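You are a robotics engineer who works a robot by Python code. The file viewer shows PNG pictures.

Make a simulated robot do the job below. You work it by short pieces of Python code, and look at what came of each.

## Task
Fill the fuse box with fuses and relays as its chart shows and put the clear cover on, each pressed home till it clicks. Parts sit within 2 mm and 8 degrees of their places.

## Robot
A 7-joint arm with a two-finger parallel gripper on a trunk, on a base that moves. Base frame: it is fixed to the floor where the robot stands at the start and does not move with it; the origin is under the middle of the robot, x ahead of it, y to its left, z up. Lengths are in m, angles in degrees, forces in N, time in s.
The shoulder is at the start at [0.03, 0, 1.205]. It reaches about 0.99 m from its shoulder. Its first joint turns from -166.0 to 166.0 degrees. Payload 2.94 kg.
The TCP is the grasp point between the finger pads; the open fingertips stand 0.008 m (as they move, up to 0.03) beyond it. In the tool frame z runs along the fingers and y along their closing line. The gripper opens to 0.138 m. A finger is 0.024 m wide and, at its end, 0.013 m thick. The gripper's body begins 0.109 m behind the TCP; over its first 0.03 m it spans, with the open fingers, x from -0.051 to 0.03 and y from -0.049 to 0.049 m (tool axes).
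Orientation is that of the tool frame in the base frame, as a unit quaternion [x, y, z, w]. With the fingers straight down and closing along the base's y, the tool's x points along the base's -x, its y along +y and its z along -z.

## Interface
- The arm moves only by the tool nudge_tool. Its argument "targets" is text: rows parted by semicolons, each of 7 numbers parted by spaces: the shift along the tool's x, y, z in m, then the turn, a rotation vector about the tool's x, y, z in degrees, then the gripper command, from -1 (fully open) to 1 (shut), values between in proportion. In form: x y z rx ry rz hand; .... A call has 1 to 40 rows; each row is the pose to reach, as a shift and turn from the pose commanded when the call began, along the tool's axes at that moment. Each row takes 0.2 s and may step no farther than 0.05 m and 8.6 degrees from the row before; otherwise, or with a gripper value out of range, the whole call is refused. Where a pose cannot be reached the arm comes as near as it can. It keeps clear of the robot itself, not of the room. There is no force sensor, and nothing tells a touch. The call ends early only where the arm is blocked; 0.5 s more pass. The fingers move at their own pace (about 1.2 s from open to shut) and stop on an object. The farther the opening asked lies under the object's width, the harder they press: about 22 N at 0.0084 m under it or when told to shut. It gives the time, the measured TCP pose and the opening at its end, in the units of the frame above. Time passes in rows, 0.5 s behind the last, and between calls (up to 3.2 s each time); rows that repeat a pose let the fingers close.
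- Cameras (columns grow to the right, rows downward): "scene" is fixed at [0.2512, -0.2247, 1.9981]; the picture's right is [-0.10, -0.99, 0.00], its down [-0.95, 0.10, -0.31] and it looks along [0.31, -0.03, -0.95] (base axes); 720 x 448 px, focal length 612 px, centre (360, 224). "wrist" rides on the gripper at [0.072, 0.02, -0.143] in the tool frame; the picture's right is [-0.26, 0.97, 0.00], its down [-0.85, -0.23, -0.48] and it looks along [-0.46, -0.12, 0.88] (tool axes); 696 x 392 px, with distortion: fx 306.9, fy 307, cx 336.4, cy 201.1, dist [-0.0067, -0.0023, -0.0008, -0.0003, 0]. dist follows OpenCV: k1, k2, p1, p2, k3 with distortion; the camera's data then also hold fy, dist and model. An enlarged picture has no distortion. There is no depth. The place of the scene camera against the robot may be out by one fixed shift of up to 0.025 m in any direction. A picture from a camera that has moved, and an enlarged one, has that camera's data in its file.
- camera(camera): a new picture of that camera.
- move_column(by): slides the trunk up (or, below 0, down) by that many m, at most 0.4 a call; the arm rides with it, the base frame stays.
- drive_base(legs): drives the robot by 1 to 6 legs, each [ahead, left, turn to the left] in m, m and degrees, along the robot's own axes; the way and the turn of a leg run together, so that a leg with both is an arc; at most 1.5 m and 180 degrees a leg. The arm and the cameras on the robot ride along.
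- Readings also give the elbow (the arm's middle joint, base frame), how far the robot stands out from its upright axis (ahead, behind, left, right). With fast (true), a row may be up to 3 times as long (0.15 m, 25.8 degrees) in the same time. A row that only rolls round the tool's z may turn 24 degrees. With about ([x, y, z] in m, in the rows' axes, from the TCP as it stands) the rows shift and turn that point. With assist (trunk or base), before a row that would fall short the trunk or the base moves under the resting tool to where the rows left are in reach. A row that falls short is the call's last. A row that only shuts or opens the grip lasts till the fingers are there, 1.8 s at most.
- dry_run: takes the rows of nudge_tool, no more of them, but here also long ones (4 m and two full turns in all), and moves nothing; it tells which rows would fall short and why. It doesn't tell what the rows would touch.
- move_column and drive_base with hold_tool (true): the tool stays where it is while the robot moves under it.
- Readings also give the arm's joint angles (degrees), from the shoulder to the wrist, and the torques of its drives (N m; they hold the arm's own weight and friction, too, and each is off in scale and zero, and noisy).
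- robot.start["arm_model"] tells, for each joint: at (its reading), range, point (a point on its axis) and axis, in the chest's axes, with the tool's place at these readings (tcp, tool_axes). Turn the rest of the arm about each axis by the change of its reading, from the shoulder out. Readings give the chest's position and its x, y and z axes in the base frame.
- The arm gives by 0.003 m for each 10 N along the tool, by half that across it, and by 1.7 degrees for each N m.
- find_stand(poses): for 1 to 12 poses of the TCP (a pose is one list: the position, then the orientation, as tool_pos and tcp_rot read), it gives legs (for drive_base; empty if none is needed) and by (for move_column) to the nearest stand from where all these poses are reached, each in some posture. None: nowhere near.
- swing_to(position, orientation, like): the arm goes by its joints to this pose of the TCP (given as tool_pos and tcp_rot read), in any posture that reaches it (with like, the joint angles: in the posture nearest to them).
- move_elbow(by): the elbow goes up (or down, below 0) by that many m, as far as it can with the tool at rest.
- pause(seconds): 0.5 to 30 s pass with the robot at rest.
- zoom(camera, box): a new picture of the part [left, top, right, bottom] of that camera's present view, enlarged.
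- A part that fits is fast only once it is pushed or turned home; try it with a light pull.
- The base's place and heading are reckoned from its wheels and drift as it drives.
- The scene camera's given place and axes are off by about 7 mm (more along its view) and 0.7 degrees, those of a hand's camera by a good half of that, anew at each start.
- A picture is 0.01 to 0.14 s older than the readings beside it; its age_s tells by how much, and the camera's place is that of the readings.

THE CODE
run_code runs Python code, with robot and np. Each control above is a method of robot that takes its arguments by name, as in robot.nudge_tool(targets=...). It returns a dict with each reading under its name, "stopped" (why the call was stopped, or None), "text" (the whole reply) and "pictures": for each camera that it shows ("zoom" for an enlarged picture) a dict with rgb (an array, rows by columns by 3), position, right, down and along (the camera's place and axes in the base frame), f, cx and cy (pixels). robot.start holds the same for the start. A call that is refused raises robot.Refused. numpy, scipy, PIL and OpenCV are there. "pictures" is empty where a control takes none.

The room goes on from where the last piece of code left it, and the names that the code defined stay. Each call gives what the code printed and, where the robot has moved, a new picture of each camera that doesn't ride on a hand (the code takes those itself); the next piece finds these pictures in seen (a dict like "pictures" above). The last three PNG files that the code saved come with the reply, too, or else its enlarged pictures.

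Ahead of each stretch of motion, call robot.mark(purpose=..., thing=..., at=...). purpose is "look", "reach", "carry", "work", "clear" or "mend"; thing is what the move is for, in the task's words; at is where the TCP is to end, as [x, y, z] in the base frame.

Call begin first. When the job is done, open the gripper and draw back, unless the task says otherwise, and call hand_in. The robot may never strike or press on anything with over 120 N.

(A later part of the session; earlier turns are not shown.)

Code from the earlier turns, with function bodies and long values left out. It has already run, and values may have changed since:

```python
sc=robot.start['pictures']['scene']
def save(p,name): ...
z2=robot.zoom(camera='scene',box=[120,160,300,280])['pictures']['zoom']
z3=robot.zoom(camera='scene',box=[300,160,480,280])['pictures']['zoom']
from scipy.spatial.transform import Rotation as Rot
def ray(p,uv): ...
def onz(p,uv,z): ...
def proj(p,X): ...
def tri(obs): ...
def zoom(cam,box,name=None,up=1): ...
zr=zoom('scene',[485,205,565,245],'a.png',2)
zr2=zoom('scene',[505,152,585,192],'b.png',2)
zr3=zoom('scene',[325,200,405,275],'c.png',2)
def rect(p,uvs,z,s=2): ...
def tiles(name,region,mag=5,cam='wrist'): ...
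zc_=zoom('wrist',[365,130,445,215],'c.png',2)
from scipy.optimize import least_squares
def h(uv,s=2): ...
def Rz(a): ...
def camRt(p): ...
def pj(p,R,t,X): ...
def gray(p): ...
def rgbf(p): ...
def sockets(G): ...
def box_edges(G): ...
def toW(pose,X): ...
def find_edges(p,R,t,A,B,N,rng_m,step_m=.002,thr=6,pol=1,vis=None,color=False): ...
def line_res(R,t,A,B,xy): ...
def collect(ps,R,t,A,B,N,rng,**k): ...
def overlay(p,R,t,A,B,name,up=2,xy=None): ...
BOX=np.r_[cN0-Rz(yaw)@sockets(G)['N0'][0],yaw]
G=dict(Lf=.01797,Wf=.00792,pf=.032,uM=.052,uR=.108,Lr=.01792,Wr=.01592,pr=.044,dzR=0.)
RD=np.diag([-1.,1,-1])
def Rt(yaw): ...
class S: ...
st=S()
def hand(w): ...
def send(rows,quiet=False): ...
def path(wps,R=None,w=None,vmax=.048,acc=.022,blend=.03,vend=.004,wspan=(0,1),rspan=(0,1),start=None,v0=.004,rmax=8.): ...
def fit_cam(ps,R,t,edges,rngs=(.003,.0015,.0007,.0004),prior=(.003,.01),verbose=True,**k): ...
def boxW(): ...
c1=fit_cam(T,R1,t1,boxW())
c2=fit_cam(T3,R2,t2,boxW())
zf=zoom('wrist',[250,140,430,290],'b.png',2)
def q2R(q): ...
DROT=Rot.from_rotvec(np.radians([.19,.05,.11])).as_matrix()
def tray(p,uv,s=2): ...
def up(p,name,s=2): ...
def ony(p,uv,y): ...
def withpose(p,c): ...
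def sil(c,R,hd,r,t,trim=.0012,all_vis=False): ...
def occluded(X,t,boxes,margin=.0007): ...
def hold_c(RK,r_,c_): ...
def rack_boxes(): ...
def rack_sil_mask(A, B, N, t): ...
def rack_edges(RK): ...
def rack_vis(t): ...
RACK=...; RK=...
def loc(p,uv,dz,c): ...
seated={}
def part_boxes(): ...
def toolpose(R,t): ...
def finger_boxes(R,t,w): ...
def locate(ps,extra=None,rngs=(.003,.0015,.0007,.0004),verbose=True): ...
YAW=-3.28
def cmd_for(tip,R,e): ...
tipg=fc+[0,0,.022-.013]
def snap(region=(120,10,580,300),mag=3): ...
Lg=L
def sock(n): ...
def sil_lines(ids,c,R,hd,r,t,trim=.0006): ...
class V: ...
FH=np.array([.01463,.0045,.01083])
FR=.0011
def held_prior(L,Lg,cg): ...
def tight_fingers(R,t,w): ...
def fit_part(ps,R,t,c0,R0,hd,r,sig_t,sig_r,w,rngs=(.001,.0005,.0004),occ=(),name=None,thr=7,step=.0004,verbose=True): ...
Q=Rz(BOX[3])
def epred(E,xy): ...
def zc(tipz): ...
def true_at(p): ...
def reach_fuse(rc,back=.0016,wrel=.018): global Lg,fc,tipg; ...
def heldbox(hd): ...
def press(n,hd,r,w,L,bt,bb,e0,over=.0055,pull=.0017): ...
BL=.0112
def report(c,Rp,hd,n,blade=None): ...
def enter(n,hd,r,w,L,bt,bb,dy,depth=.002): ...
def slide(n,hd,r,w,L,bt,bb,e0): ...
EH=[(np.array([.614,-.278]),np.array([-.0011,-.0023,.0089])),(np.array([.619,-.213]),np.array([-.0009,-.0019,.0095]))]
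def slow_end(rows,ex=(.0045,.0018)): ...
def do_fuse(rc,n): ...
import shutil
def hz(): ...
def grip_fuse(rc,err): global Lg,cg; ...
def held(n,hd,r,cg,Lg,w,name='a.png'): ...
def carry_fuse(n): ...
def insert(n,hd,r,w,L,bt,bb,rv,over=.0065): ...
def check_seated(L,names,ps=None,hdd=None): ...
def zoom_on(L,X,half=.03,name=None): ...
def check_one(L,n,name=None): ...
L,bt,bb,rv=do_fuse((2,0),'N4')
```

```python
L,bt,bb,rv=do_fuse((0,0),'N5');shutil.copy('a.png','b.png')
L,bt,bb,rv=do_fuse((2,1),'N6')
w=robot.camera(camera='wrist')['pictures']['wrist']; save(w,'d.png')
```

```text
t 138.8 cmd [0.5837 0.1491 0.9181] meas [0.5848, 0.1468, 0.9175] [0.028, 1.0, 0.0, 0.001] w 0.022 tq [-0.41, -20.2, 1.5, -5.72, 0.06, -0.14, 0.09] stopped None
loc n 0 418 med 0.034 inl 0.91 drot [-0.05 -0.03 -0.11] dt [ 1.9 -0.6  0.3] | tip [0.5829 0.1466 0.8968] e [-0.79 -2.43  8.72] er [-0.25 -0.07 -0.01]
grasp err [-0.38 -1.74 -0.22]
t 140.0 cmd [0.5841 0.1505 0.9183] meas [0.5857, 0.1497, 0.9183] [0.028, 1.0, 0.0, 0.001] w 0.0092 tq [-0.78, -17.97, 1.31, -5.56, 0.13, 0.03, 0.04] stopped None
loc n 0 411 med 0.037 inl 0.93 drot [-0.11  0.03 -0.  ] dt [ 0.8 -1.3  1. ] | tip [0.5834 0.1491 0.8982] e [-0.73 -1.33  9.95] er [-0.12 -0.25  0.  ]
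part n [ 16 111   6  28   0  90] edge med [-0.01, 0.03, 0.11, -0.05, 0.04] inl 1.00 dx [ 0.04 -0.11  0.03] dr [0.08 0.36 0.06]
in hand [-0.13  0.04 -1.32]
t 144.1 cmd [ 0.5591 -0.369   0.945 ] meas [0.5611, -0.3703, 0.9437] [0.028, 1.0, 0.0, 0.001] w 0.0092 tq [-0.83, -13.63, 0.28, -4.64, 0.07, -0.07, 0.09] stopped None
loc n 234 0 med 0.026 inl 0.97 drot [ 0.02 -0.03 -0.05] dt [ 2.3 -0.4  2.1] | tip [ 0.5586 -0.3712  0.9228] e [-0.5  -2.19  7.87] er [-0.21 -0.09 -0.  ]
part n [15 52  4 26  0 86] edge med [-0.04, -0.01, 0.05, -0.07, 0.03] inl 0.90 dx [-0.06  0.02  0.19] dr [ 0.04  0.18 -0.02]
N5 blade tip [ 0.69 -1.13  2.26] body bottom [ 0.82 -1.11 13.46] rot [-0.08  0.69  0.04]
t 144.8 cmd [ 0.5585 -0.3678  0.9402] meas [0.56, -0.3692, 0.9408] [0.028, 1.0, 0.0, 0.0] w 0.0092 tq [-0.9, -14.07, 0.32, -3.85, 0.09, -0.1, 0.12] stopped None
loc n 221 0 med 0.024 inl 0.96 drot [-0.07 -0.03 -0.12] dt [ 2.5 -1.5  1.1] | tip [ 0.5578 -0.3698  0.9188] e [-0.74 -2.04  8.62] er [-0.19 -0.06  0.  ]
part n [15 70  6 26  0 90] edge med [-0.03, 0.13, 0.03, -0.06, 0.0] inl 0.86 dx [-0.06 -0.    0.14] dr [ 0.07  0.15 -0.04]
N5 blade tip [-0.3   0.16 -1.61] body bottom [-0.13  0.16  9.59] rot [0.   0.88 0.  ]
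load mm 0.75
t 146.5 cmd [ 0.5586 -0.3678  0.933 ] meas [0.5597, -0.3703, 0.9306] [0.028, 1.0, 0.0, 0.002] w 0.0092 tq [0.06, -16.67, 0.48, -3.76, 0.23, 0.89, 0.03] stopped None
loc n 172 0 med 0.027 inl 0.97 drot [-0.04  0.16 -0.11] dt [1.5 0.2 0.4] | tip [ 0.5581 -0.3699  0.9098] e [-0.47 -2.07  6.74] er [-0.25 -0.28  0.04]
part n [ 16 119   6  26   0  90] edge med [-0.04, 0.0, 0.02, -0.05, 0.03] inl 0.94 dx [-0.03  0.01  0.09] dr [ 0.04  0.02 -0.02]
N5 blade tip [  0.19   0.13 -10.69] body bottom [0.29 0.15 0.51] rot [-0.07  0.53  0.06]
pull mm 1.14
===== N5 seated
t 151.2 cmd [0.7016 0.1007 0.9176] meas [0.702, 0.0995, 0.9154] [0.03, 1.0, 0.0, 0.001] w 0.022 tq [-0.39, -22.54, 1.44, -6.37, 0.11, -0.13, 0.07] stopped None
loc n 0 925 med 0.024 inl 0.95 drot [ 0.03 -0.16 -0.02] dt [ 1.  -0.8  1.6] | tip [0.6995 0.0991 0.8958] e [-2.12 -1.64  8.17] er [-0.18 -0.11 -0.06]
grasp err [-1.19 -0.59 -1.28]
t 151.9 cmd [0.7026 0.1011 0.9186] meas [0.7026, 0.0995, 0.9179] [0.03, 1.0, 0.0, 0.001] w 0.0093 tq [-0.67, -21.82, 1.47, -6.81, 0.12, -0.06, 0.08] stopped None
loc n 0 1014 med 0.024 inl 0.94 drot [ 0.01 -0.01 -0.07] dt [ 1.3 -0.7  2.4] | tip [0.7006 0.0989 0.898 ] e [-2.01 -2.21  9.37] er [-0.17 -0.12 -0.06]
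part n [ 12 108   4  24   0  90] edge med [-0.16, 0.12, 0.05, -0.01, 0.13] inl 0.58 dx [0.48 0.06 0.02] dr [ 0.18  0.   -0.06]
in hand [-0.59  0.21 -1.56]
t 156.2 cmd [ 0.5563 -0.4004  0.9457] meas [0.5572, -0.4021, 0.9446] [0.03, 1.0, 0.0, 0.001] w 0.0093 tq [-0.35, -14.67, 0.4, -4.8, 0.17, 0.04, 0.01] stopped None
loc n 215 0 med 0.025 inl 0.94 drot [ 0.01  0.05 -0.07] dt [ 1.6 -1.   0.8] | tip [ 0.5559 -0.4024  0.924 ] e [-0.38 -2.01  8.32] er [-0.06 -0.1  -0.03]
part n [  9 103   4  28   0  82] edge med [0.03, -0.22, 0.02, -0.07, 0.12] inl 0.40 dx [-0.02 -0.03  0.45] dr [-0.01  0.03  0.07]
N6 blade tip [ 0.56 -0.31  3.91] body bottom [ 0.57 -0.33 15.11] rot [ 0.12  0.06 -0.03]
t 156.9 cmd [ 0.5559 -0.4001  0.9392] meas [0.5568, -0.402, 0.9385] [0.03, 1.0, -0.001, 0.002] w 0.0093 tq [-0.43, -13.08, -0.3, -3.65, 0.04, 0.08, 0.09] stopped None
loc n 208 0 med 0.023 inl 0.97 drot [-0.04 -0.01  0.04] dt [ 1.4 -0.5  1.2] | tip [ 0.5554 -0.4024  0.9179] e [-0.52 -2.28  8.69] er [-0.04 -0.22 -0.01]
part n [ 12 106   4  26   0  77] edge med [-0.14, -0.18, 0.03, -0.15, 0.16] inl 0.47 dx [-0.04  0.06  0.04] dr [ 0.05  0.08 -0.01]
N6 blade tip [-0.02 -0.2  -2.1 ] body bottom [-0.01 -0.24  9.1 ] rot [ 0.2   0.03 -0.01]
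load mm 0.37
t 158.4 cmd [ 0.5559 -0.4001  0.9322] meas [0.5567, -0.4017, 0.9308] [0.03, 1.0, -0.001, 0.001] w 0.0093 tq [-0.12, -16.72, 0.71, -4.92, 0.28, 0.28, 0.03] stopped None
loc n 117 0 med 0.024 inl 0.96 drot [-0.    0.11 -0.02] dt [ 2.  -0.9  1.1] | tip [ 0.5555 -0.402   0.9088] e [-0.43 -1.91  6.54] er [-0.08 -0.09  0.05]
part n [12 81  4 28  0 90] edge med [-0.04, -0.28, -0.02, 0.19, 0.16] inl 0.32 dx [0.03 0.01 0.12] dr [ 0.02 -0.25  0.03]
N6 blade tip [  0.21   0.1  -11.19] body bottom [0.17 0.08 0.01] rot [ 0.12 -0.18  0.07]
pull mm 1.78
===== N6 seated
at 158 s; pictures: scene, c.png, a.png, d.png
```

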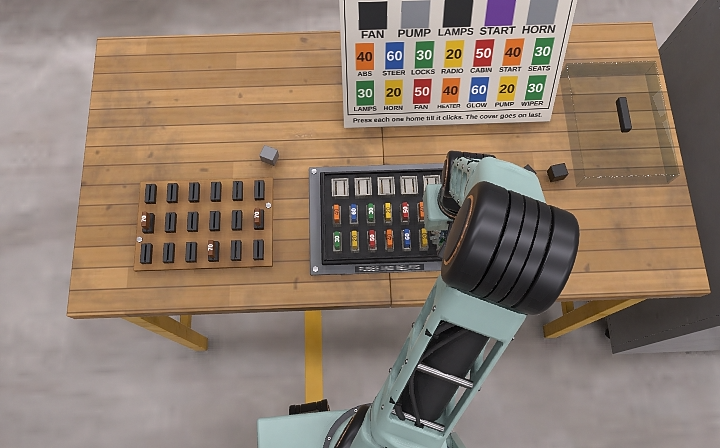

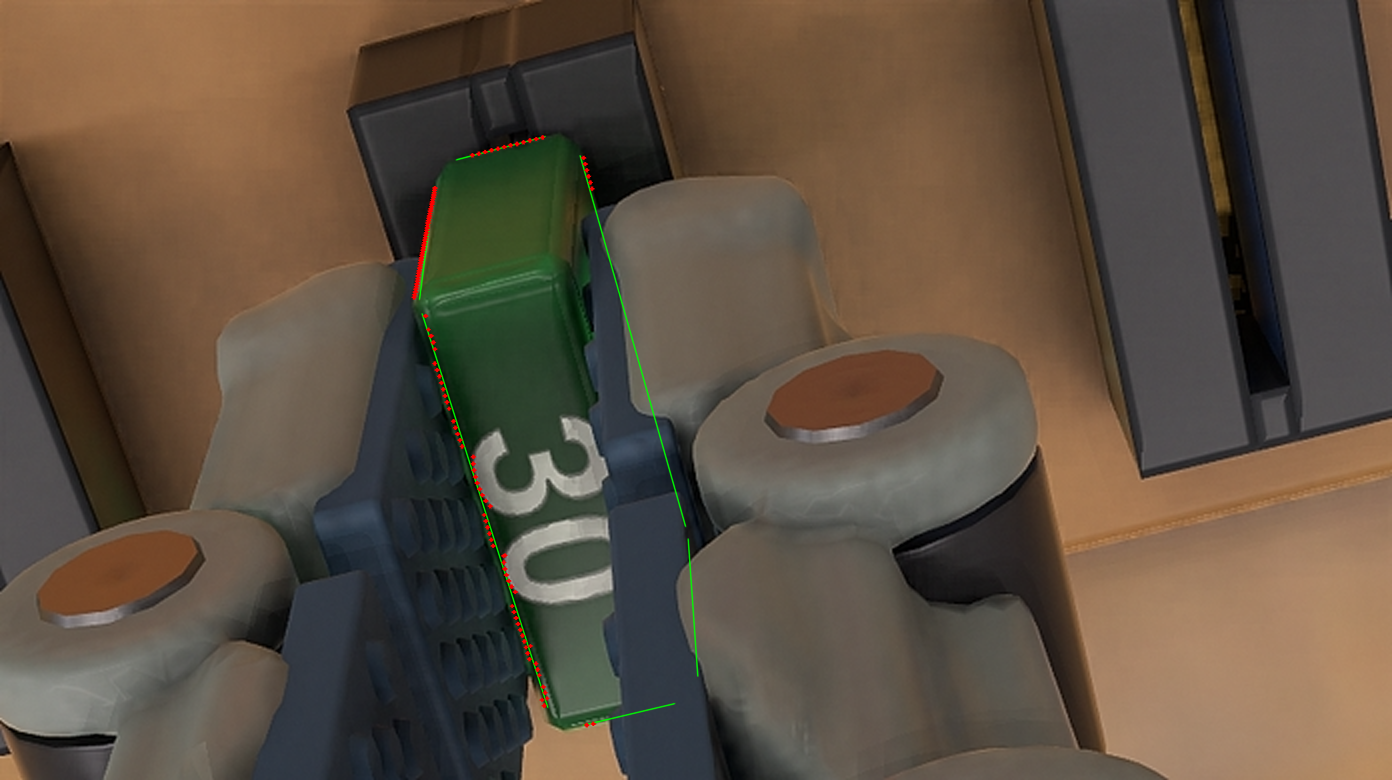

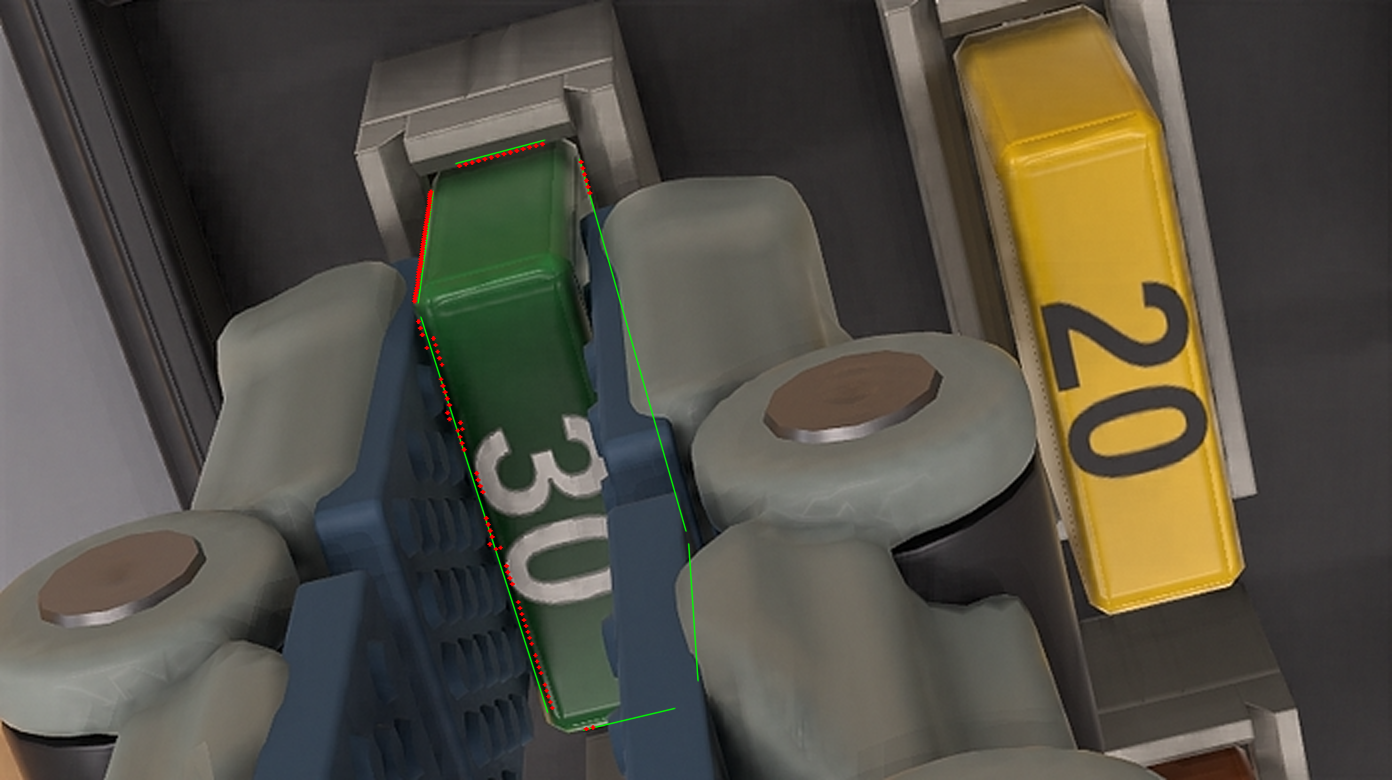

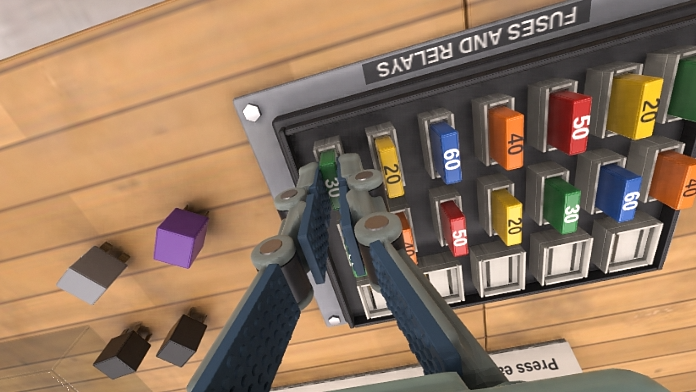

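```python
psw=tiles('n6',[20,20,696,390],3);Lw=locate(psw,extra=heldbox(FH))
Rs,ts=camRt(sc)
S_=sockets(G)
def corner(n,a,b): return toW(BOX,S_[n][0]+[a*S_[n][1],b*S_[n][2],0])[0]
cor=[(zr3,h((336,389)),corner('N0',1,1)),(zr3,h((446,609)),corner('N0',-1,-1)),(zr3,h((328,74)),corner('M0',1,1)),
     (z3,(142,71),corner('R0',1,1)),(z3,(545,57),corner('R4',1,-1)),(z3,(568,326),corner('N6',-1,-1)),
     (z2,(526,76),toW(RACK,hold_c(RK,2,5)+[RK['L'],RK['W'],0])[0])]
f=lambda x:np.r_[np.concatenate([pj(p,Rs@Rot.from_rotvec(x[:3]).as_matrix(),ts+x[3:],X)[0]-uv for p,uv,X in cor]),x[:3]/.012,x[3:]/.02]
s=least_squares(f,np.zeros(6),x_scale=1e-2);print(s.fun.round(1),s.x)
Rs1,ts1=Rs@Rot.from_rotvec(s.x[:3]).as_matrix(),ts+s.x[3:]
x=np.zeros(6)
pose=lambda x:(Rs1@Rot.from_rotvec(x[:3]).as_matrix(),ts1+x[3:])
allf=[(toW(RACK,hold_c(RK,a,b)+[0,0,FH[2]])[0],Rz(RACK[3]),FH) for a in range(3) for b in range(6)]
for rng in (.0015,.001,.0007):
    R,t=pose(x);A1,B1,N1=boxW();i1,xy1,_=collect([z3,zr3],R,t,A1,B1,N1,rng,thr=10)
    A2,B2,N2,mk=rack_vis(t);i2,xy2,_=collect([z2],R,t,A2,B2,N2,rng,pol=-1,thr=10,vis=lambda X,t,ix:mk[ix]&~occluded(X,t,allf,.001))
    A=np.r_[A1[i1],A2[i2]];B=np.r_[B1[i1],B2[i2]];xy=np.r_[xy1,xy2]
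    s=least_squares(lambda x:line_res(*pose(x),A,B,xy)*1000,x,loss='cauchy',f_scale=.1,x_scale=1e-2);x=s.x
    print(len(i1),len(i2),np.median(abs(s.fun)),x.round(4))
RS,TS=pose(x);print(TS-ts,np.degrees(Rot.from_matrix(Rs.T@RS).as_rotvec()))
def sp(p): return withpose(p,(RS,TS))
RELC={'purple':(zr,[(308,258),(514,382),(378,596),(172,468)]),'grey':(zr,[(1148,109),(1309,328),(1120,446),(960,224)]),
 'black1':(zr2,[(416,306),(571,472),(374,622),(220,455)]),'black2':(zr2,[(1073,281),(1145,488),(893,545),(823,337)])}
for k,(p,uv) in RELC.items(): print(k,rect(sp(p),uv,.907))
print('greyL',rect(withpose(zf,c2),[(586,643),(702,658),(690,729),(577,715)],.907))
zA=zoom('wrist',[50,195,220,310],'a.png',2);zB=zoom('wrist',[80,295,230,388],'b.png',2)
```

```text
loc n 309 0 med 0.029 inl 0.98 drot [ 0.01  0.03 -0.04] dt [ 2.1 -0.7  1.4] | tip [ 0.5554 -0.402   0.909 ] e [-0.53 -1.95  6.81] er [-0.16 -0.06  0.03]
[ 0.3  0.2 -0.6 -0.4  0.4  0.7 -0.3 -1.   0.3 -0.  -0.2 -0.2 -0.   0.4
 -0.2  0.3 -0.8 -0.2  0.5 -0.2] [-0.002581    0.00400393 -0.0093681  -0.00460413  0.01016442 -0.00391658]
1225 706 0.06560539851248617 [-0.0015 -0.0018  0.0004  0.0017 -0.0024 -0.0007]
1225 707 0.05713649183520485 [-0.0014 -0.0019  0.0004  0.0015 -0.0025 -0.0007]
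1225 707 0.05752813763482881 [-0.0014 -0.0019  0.0004  0.0015 -0.0025 -0.0007]
[-0.00306406  0.00768821 -0.00463481] [-0.228793    0.12274079 -0.51501779]
purple (array([ 0.572 , -0.5233,  0.907 ]), [(np.float64(24.6), np.float64(-129.0)), (np.float64(28.2), np.float64(140.3)), (np.float64(24.6), np.float64(50.4)), (np.float64(27.9), np.float64(-39.8))])
grey (array([ 0.5805, -0.6083,  0.907 ]), [(np.float64(28.2), np.float64(-154.5)), (np.float64(24.6), np.float64(116.3)), (np.float64(28.3), np.float64(25.3)), (np.float64(24.5), np.float64(-63.9))])
black1 (array([ 0.6695, -0.5842,  0.907 ]), [(np.float64(24.3), np.float64(-147.5)), (np.float64(28.3), np.float64(122.1)), (np.float64(24.2), np.float64(32.4)), (np.float64(28.3), np.float64(-57.7))])
black2 (array([ 0.6695, -0.648 ,  0.907 ]), [(np.float64(24.5), np.float64(-173.1)), (np.float64(28.3), np.float64(98.1)), (np.float64(24.5), np.float64(6.7)), (np.float64(28.3), np.float64(-82.0))])
greyL (array([ 0.7572, -0.0915,  0.907 ]), [(np.float64(28.9), np.float64(62.5)), (np.float64(23.2), np.float64(-25.5)), (np.float64(28.9), np.float64(-117.4)), (np.float64(23.3), np.float64(154.5))])
at 158 s; pictures: a.png, b.png
```

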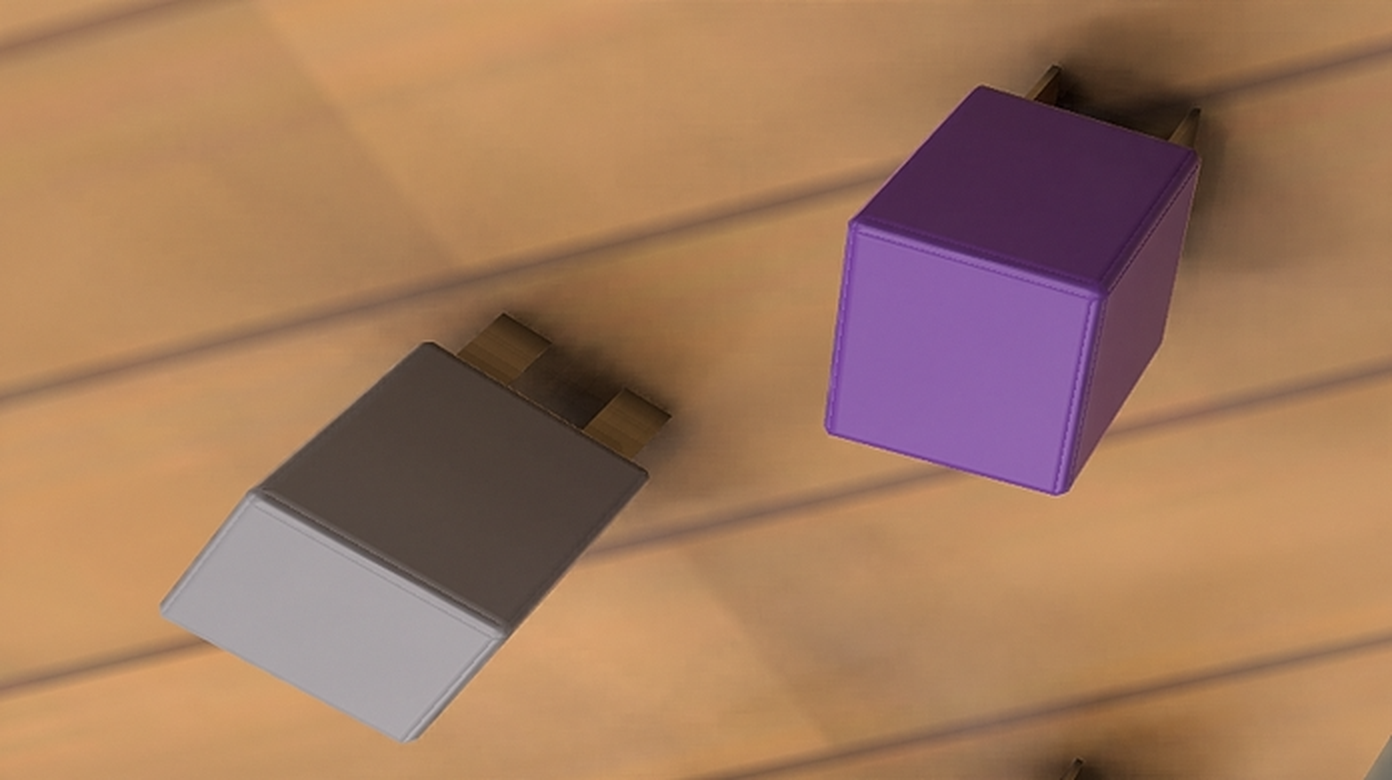

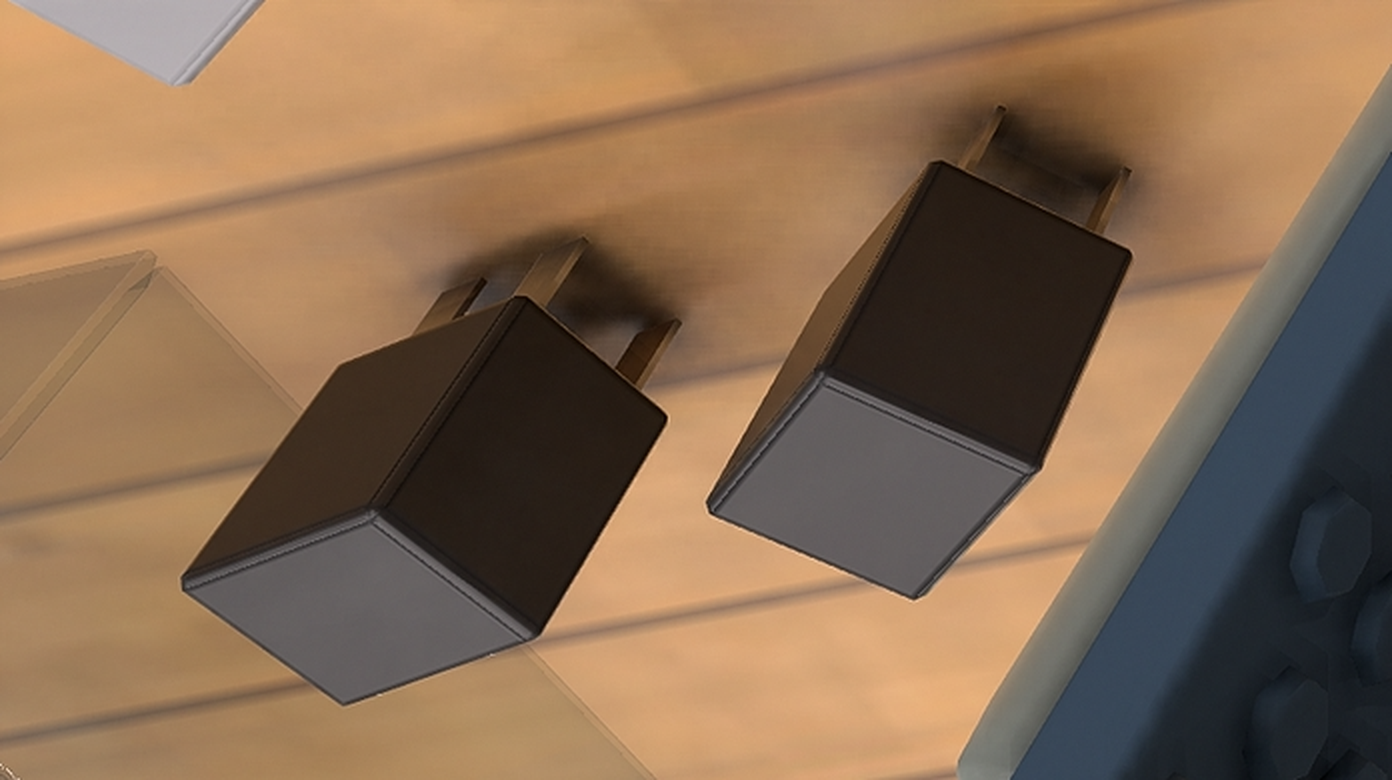

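```python
REL={'purple':[.572,-.5233,-39.8],'grey':[.5805,-.6083,25.3],'black1':[.6695,-.5842,-57.7],'black2':[.6695,-.648,-82.],'greyL':[.7572,-.0915,62.5]}
RV={'purple':[([zr],RS,TS),([zA],Lw.R,Lw.t)],'grey':[([zr],RS,TS),([zA],Lw.R,Lw.t)],'black1':[([zr2],RS,TS),([zB],Lw.R,Lw.t)],'black2':[([zr2],RS,TS),([zB],Lw.R,Lw.t)],
    'greyL':[([zc_],c1[0],c1[1]),([zf],c2[0],c2[1])]}
names=list(REL);x=np.r_[.014,.012,.014,.907,.0011,np.concatenate([[REL[k][0],REL[k][1],np.radians(REL[k][2])] for k in names])]
def rp(x,j): return np.array([x[5+3*j],x[6+3*j],x[3]-x[2]]),Rz(x[7+3*j])
for rng in (.003,.002,.001,.0006,.0004):
    obs=[]
    for j,k in enumerate(names):
        for ps_,R_,t_ in RV[k]:
            c,Rp=rp(x,j);ids=sil(c,Rp,x[:3],x[4],t_);A,B,N=sil_lines(ids,c,Rp,x[:3],x[4],t_)
            i,xy,m=collect(ps_,R_,t_,A,B,N,rng,color=True,thr=8,step_m=.001);obs.append((j,R_,t_,ids,i,xy))
    def f(x):
        o=[]
        for j,R_,t_,ids,i,xy in obs:
            A,B,N=sil_lines(ids,*rp(x,j),x[:3],x[4],t_);o.append(line_res(R_,t_,A[i],B[i],xy))
        return np.r_[np.concatenate(o)*1000,(x[4]-.0011)*3000]
    s=least_squares(f,x,loss='cauchy',f_scale=max(.06,rng*150),x_scale=1e-3);x=s.x;print(len(s.fun),np.median(abs(s.fun)).round(3),(x[:5]*1000).round(2))
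RH=x[:3].copy();RTOP=x[3];RR=x[4]
for j,k in enumerate(names): REL[k]=[x[5+3*j],x[6+3*j],np.degrees(x[7+3*j])];print(k,np.round(REL[k],4))
def rel_lines(t_,ks):
    A=[];B=[]
    for k in ks:
        c=np.r_[REL[k][:2],RTOP-RH[2]];Rp=Rz(np.radians(REL[k][2]));a,b,n=sil_lines(sil(c,Rp,RH,RR,t_,all_vis=True),c,Rp,RH,RR,t_);A+=list(a);B+=list(b)
    return np.array(A),np.array(B)
overlay(zA,Lw.R,Lw.t,*rel_lines(Lw.t,names[:4]),'a.png');overlay(zr2,RS,TS,*rel_lines(TS,names[:4]),'b.png')
# blade tips on the table
pw=withpose(zA,(Lw.R,Lw.t))
for z in (.866,.867,.868,.869):
    o=[]
    for k,uv in [('purple',(1056,66)),('purple',(1197,109)),('grey',(504,313)),('grey',(551,345)),('grey',(627,389)),('grey',(672,417))]:
        o.append(((onz(pw,h(uv),z)[:2]-REL[k][:2])@Rz(np.radians(REL[k][2]))[:2,:2]*1000).round(1))
    print(z,o)
```

```text
1330 0.165 [1.4100e+01 1.2220e+01 1.3740e+01 9.0528e+02 2.3000e-01]
1424 0.156 [1.4090e+01 1.2230e+01 1.3730e+01 9.0528e+02 2.2000e-01]
1414 0.125 [1.413e+01 1.227e+01 1.372e+01 9.053e+02 2.500e-01]
1393 0.106 [1.4130e+01 1.2310e+01 1.3780e+01 9.0536e+02 3.3000e-01]
1312 0.098 [1.4170e+01 1.2330e+01 1.3770e+01 9.0539e+02 3.6000e-01]
purple [  0.5729  -0.5238 -39.3512]
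grey [ 0.5816 -0.6089 25.8323]
black1 [  0.6706  -0.5849 -57.5601]
black2 [  0.6705  -0.6487 -82.0141]
greyL [ 0.7588 -0.092  63.4546]
0.866 [array([-10.7,  -8.3]), array([-10.7,   7.9]), array([-11.2,   7.8]), array([-4.8,  7.3]), array([5.1, 7.7]), array([11.3,  7.6])]
0.867 [array([-11.4,  -8. ]), array([-11.4,   8.1]), array([-11. ,   8.9]), array([-4.7,  8.5]), array([5.2, 8.8]), array([11.3,  8.8])]
0.868 [array([-12.1,  -7.7]), array([-12.2,   8.4]), array([-10.9,  10.1]), array([-4.6,  9.6]), array([ 5.2, 10. ]), array([11.3,  9.9])]
0.869 [array([-12.9,  -7.4]), array([-12.9,   8.6]), array([-10.8,  11.3]), array([-4.5, 10.8]), array([ 5.3, 11.1]), array([11.4, 11.1])]
at 158 s; pictures: a.png, b.png
```

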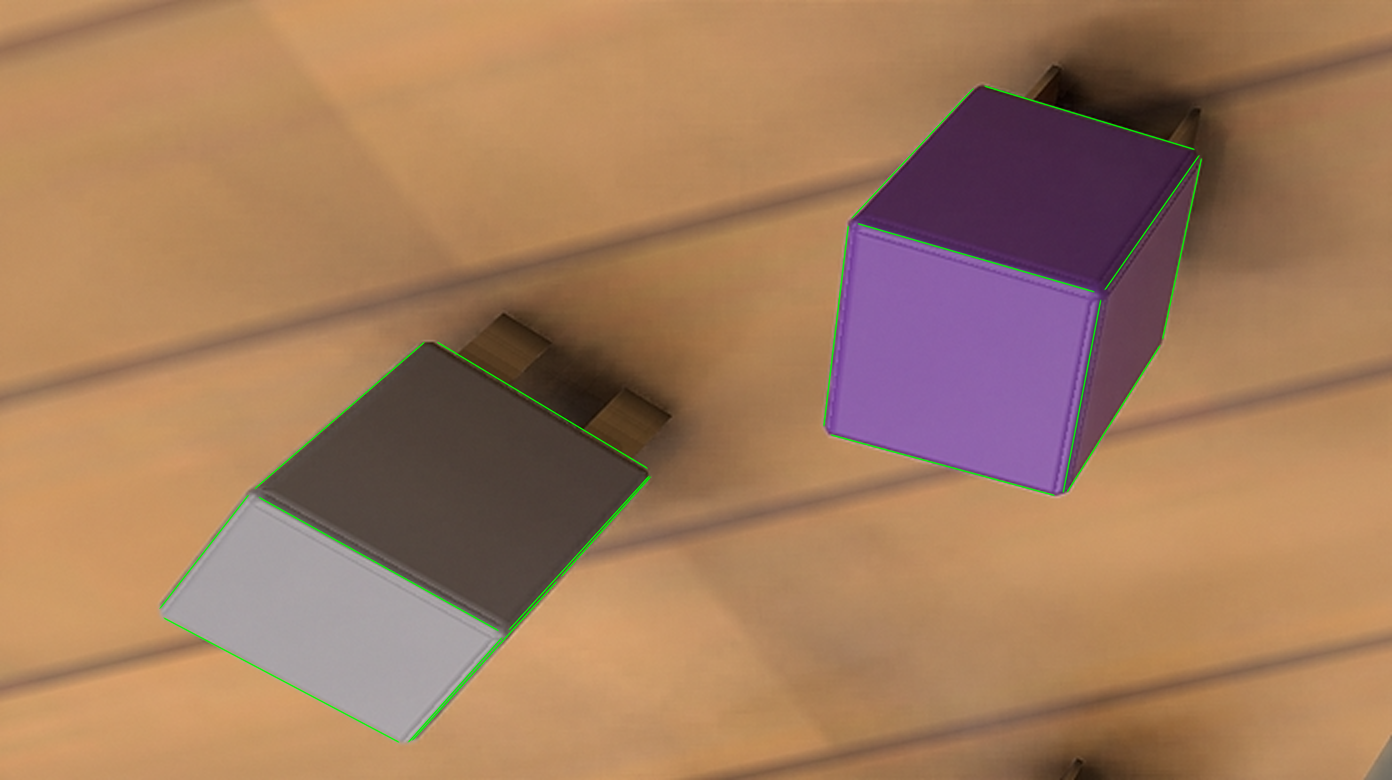

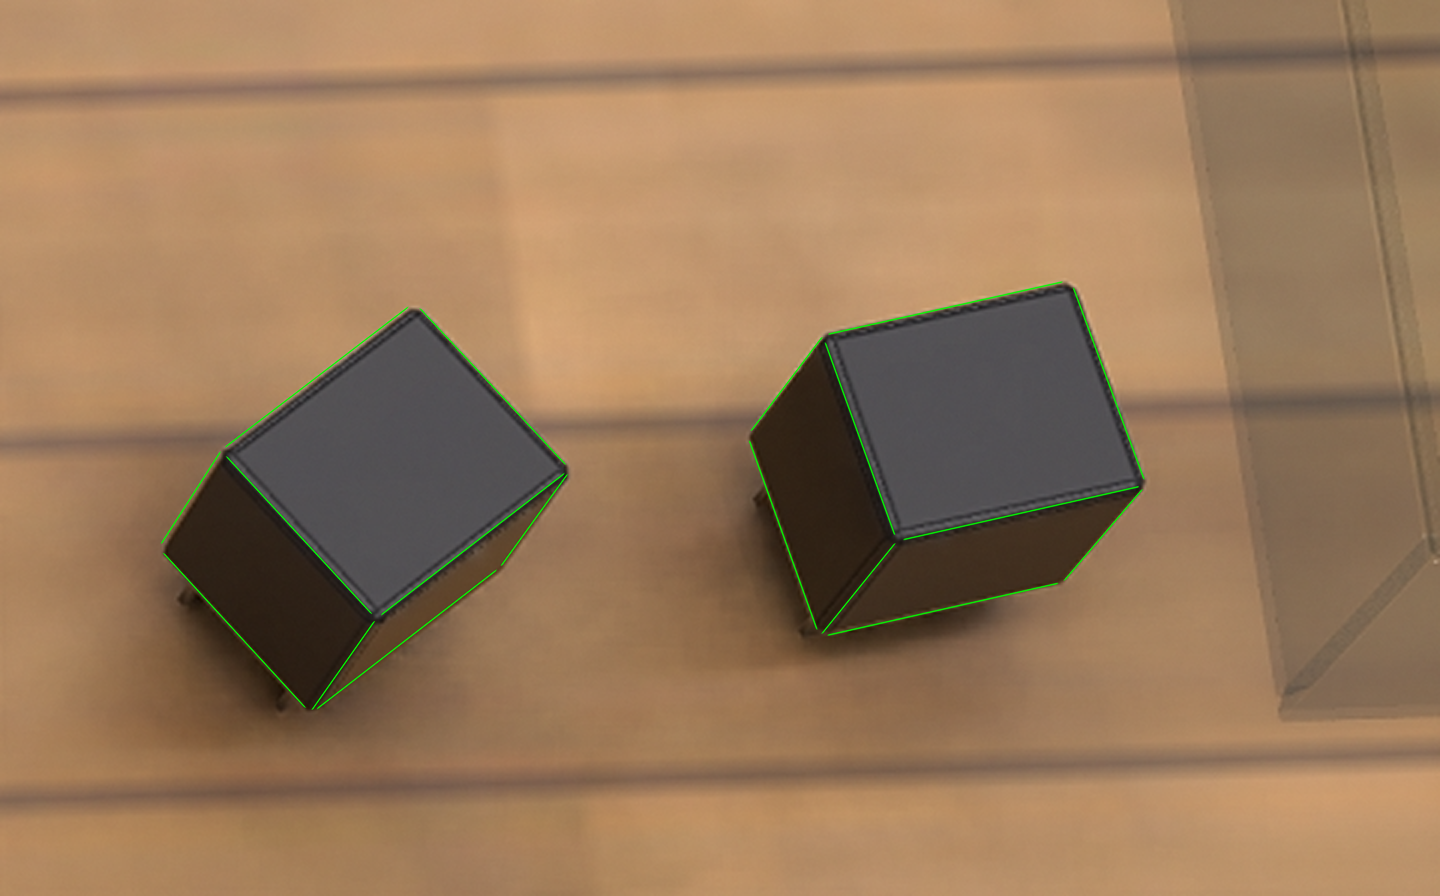

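```python
its=[(k,)+v for k in names for v in RV[k] if v[2][2]<1.5]
x=np.r_[.0145,.014,.001,np.zeros(3*len(its))]
def ip(x,j):
    k=its[j][0];hd=np.array([x[0],.0125,x[1]])
    return np.r_[REL[k][:2],.9059-hd[2]]+x[3+3*j:6+3*j],Rz(np.radians(REL[k][2])),hd
for rng in (.001,.0006,.0004):
    obs=[]
    for j,(k,ps_,R_,t_) in enumerate(its):
        c,Rp,hd=ip(x,j);ids=sil(c,Rp,hd,x[2],t_);A,B,N=sil_lines(ids,c,Rp,hd,x[2],t_)
        i,xy,m=collect(ps_,R_,t_,A,B,N,rng,color=True,thr=8,step_m=.001);obs.append((j,R_,t_,ids,i,xy))
    def f(x):
        o=[]
        for j,R_,t_,ids,i,xy in obs:
            A,B,N=sil_lines(ids,*ip(x,j),x[2],t_);o.append(line_res(R_,t_,A[i],B[i],xy))
        return np.r_[np.concatenate(o)*1000,x[3:]*30]
    s=least_squares(f,x,loss='cauchy',f_scale=.06,x_scale=1e-3);x=s.x;print(len(s.fun),np.median(abs(s.fun)).round(3),(x*1000).round(2).tolist())
```

```text
822 0.041 [14.37, 14.05, 0.81, 0.65, -1.02, -1.36, 1.06, -2.62, -2.13, 1.38, -1.5, -1.58, 1.45, -1.47, -1.37, 0.07, 0.04, -0.42, 5.17, -1.79, -6.73]
863 0.042 [14.38, 14.05, 0.79, 0.67, -1.07, -1.44, 1.1, -2.73, -2.21, 1.5, -1.63, -1.69, 1.59, -1.68, -1.5, 0.25, 0.05, -0.73, 5.06, -1.75, -6.51]
864 0.042 [14.37, 14.05, 0.78, 0.67, -1.07, -1.44, 1.09, -2.71, -2.2, 1.5, -1.63, -1.69, 1.59, -1.67, -1.5, 0.27, 0.05, -0.77, 4.92, -1.7, -6.32]
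at 158 s; pictures: none, as the robot has not moved
```

```python
RH=np.array([.0143,.01243,.01397]);RR=.0008;RTOP=.9056
ER=[(np.array([.6,-.45]),np.array([-.001,-.0015,.009]))]
def spans(P,a=.028,b=.035):
    P=np.array(P);Ln=np.linalg.norm(np.diff(P,axis=0),axis=1).sum()-.02;return (a/Ln,1-b/Ln)
def hzr(): return [zoom('wrist',[255,120,425,216]),zoom('wrist',[275,112,400,182])]
def rel_cam():
    ps=snap((0,0,696,392),2.5)
    return ps
def locate_any(ps,extra=None):
    try:
        dt=st.dt.copy();L=locate(ps,extra=extra)
        if len(L.xy)>150 and L.inl>.8: return L
        st.dt=dt
    except Exception as ex: print('no box in view',type(ex).__name__)
    Rg,tg=camRt(ps[0]);L=S();L.R=Rg@DROT;L.t=tg+np.array([.0017,-.0005,.0012]);L.Rtool,L.tip=toolpose(L.R,L.t);L.e=L.tip-(st.p+st.R@[0,0,.03]);L.ps=ps;L.inl=0
    print('by readings: tip',L.tip.round(4),'e',(L.e*1000).round(2));return L
def see_relay(k,L,name='c.png',wide=True):
    c0=np.r_[REL[k][:2],RTOP-RH[2]];R0=Rz(np.radians(REL[k][2]))
    c,Rp=fit_part(hzr(),L.R,L.t,c0,R0,RH,RR,np.array([.002,.002,.0006]),np.array([.2,.2,1.5]),st.r['gripper_width'],rngs=(.003,.0015,.0007,.0004),name=name)
    loc=L.Rtool.T@(c-L.tip);rv=np.degrees(Rot.from_matrix(RD@L.Rtool.T@Rp).as_rotvec())
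    print('relay in tool',(loc*1000).round(2),rv.round(2));return c,Rp,loc,rv
def reach_relay(k,wrel):
    global tipg,Lg
    tipg=np.r_[REL[k][:2],RTOP-.014];Rg=Rt(REL[k][2])
    pg=cmd_for(tipg,Rg,epred(ER,tipg));name=k.rstrip('12L')+' relay'
    p0=st.p-[0,0,min(st.pull,.0016)];z=zc(.972)
    P=[p0,[p0[0],p0[1],z],[pg[0],pg[1],z],pg];sp_=spans(P,.03,.04)
    rows=path(P[1:],Rg,0.044,blend=[.035,.035],vend=.003,v0=.004,wspan=(sp_[0],.6),rspan=sp_,start=(p0,st.R,wrel))
    txt='; '.join(' '.join('%.5f'%v for v in st.R.T@(p-st.p))+' '+' '.join('%.3f'%v for v in np.degrees(Rot.from_matrix(st.R.T@R).as_rotvec()))+' 0' for p,R,w in rows)
    dr=robot.dry_run(targets=txt)['text'];print(len(rows),dr);assert 'every row is in reach' in dr
    robot.mark(purpose='clear',thing=st.thing,at=true_at(p0))
    send([(p0,st.R,st.w),(p0,st.R,wrel)],quiet=True)
    st.thing=name;robot.mark(purpose='reach',thing=name,at=true_at(pg))
    send(rows)
    Lg=locate_any(rel_cam());ER.append((tipg[:2],Lg.e))
    return see_relay(k,Lg)
c,Rp,loc,rv=reach_relay('purple',.018)
w=robot.camera(camera='wrist')['pictures']['wrist']; save(w,'d.png')
```

```text
10 every row is in reach
t 161.7 cmd [ 0.5739 -0.5223  0.9126] meas [0.5747, -0.524, 0.9122] [0.336, 0.942, 0.001, -0.001] w 0.0439 tq [-0.48, -18.04, -0.16, -4.87, 0.09, -0.16, 0.06] stopped None
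loc n 92 0 med 0.015 inl 1.00 drot [ 0.1  -0.05 -0.02] dt [ 1.4 -2.   0.8] | tip [ 0.5726 -0.5248  0.8912] e [-1.38 -2.54  8.58] er [0.1  0.22 0.23]
by readings: tip [ 0.5732 -0.5235  0.8917] e [-0.74 -1.15  9.06]
part n [ 90  78  55 110  57 124] edge med [-0.02, 0.1, 0.02, -0.17, -0.02, -0.07] inl 0.79 dx [-0.54  1.56  0.49] dr [ 0.09  0.05 -0.01]
relay in tool [ 0.52  1.13 -0.45] [ 0.12 -0.07 -0.24]
at 162 s; pictures: scene, c.png, d.png
```

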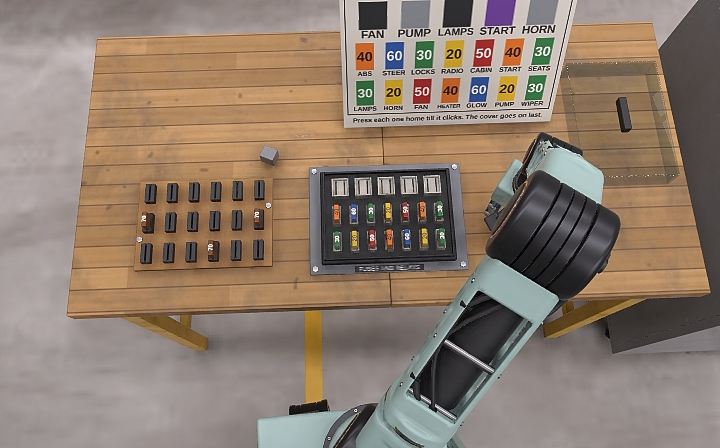

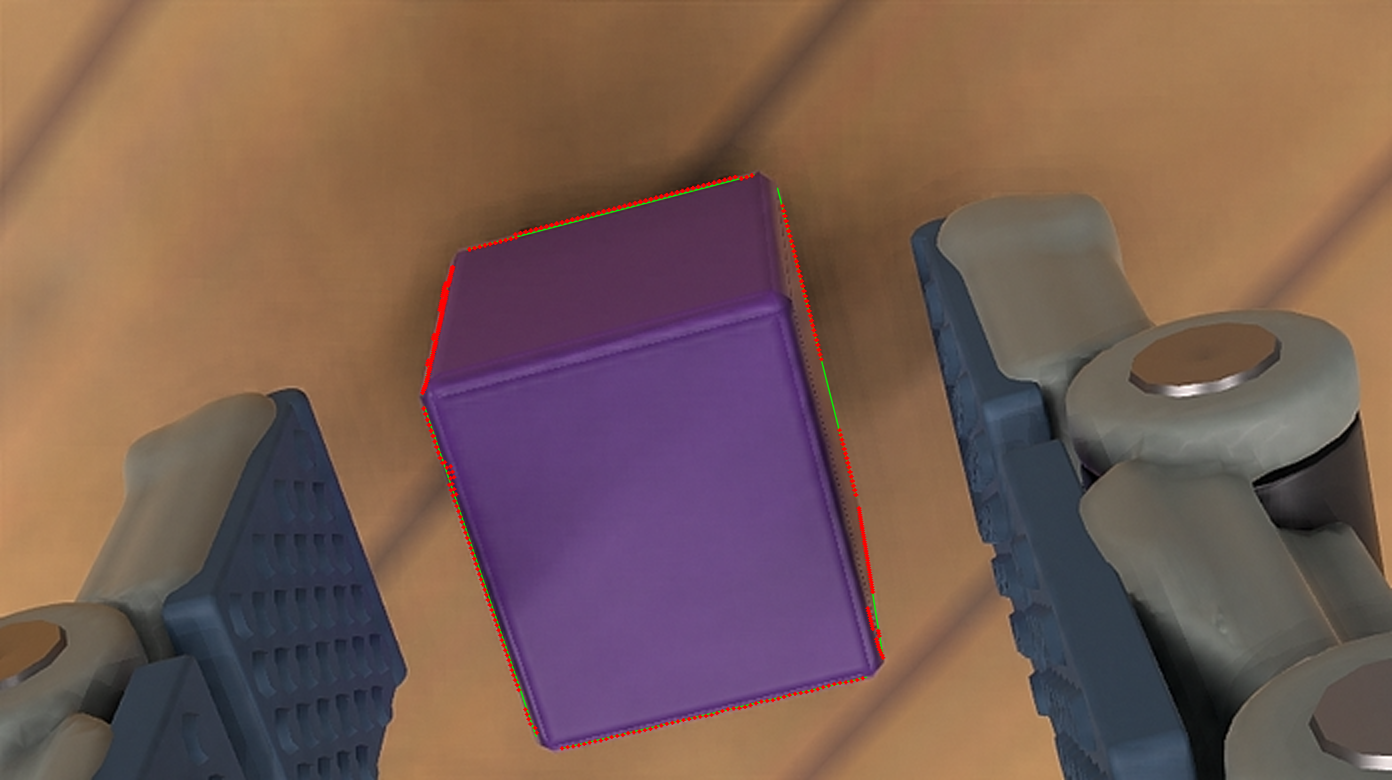

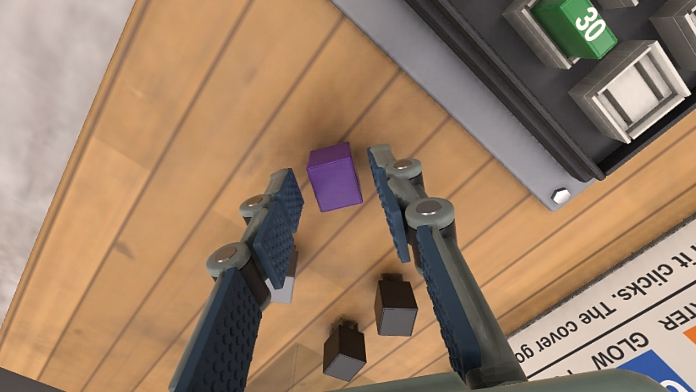

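```python
zbox=zoom('scene',[318,165,462,265],'d.png',2)
def grip_relay(k,loc,rv):
    global Lg
    rows=[];p=st.p.copy()
    if abs(loc[1])>.0004 or abs(loc[0])>.0015 or abs(loc[2])>.002:
        p=p+st.R@(loc*[.8,.9,.6]);rows.append((p,st.R,.034))
    rows.append((p,st.R,0.))
    send(rows)
    assert .022<st.r['gripper_width']<.0262,'grip width'
    ps=[zoom('wrist',[255,120,425,216])]
    Rg,tg=camRt(ps[0]);Lg=S();Lg.R=Rg@DROT;Lg.t=tg+np.array([.0017,-.0005,.0012]);Lg.Rtool,Lg.tip=toolpose(Lg.R,Lg.t)
    l0=loc-st.R.T@(p-st.log[-2][0]);l0[1]=.0001
    c0=Lg.tip+Lg.Rtool@l0;R0=Lg.Rtool@RD
    c,Rp=fit_part(hzr(),Lg.R,Lg.t,c0,R0,RH,RR,np.array([.001,.00015,.0006]),np.array([.2,.5,.25]),st.r['gripper_width'],rngs=(.0012,.0006,.0004),name='c.png')
    st.loc=Lg.Rtool.T@(c-Lg.tip);st.Rl=Lg.Rtool.T@Rp
    print('in hand',(st.loc*1000).round(2),np.degrees(Rot.from_matrix(RD@st.Rl).as_rotvec()).round(2))
def carry_relay(n):
    cen=sock(n)+[0,0,-.005+.004+BL+RH[2]];tiph=cen-Rt(YAW)@st.loc
    ph=cmd_for(tiph,Rt(YAW),epred(EH,tiph));z=zc(.987)
    P=[st.p,[st.p[0],st.p[1],z],[ph[0],ph[1],z],ph]
    rows=slow_end(path(P[1:],Rt(YAW),0.0,blend=[.04,.027],vend=.002,v0=.003,rspan=spans(P,.045,.04)))
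    robot.mark(purpose='carry',thing=st.thing,at=true_at(ph))
    send(rows);st.first=True
    return held(n,RH,RR,None,None,st.r['gripper_width'])
grip_relay('purple',loc,rv)
L,bt,bb,rv=carry_relay('R3')
```

```text
t 162.4 cmd [ 0.5743 -0.5212  0.9129] meas [0.5748, -0.5231, 0.9117] [0.336, 0.942, 0.001, -0.001] w 0.0252 tq [-0.01, -17.13, -0.24, -4.46, 0.14, -0.01, 0.01] stopped None
part n [ 25  72  54 110   0 124] edge med [0.02, -0.4, 0.01, -0.04, -0.12] inl 0.82 dx [-0.36  0.05 -0.27] dr [-0.02  0.05  0.04]
in hand [0.46 0.15 0.08] [-0.02  0.05  0.04]
t 165.5 cmd [ 0.6683 -0.3548  0.9501] meas [0.6682, -0.3557, 0.9488] [0.028, 1.0, 0.003, 0.002] w 0.0252 tq [-0.49, -17.88, 0.8, -5.71, 0.16, 0.04, 0.05] stopped None
loc n 421 0 med 0.024 inl 1.00 drot [-0.04  0.02 -0.09] dt [ 1.5 -0.1  1.2] | tip [ 0.6671 -0.3561  0.9288] e [-1.17 -1.29  8.66] er [ 0.22 -0.31  0.11]
part n [ 16  72  54 110   0 124] edge med [-0.01, -0.41, 0.01, -0.0, 0.06] inl 0.74 dx [-0.04 -0.03 -0.03] dr [ 0.   -0.03  0.03]
R3 blade tip [-0.    0.25  3.46] body bottom [-0.06  0.21 14.66] rot [ 0.22 -0.28  0.18]
at 165 s; pictures: scene, d.png, c.png, a.png
```

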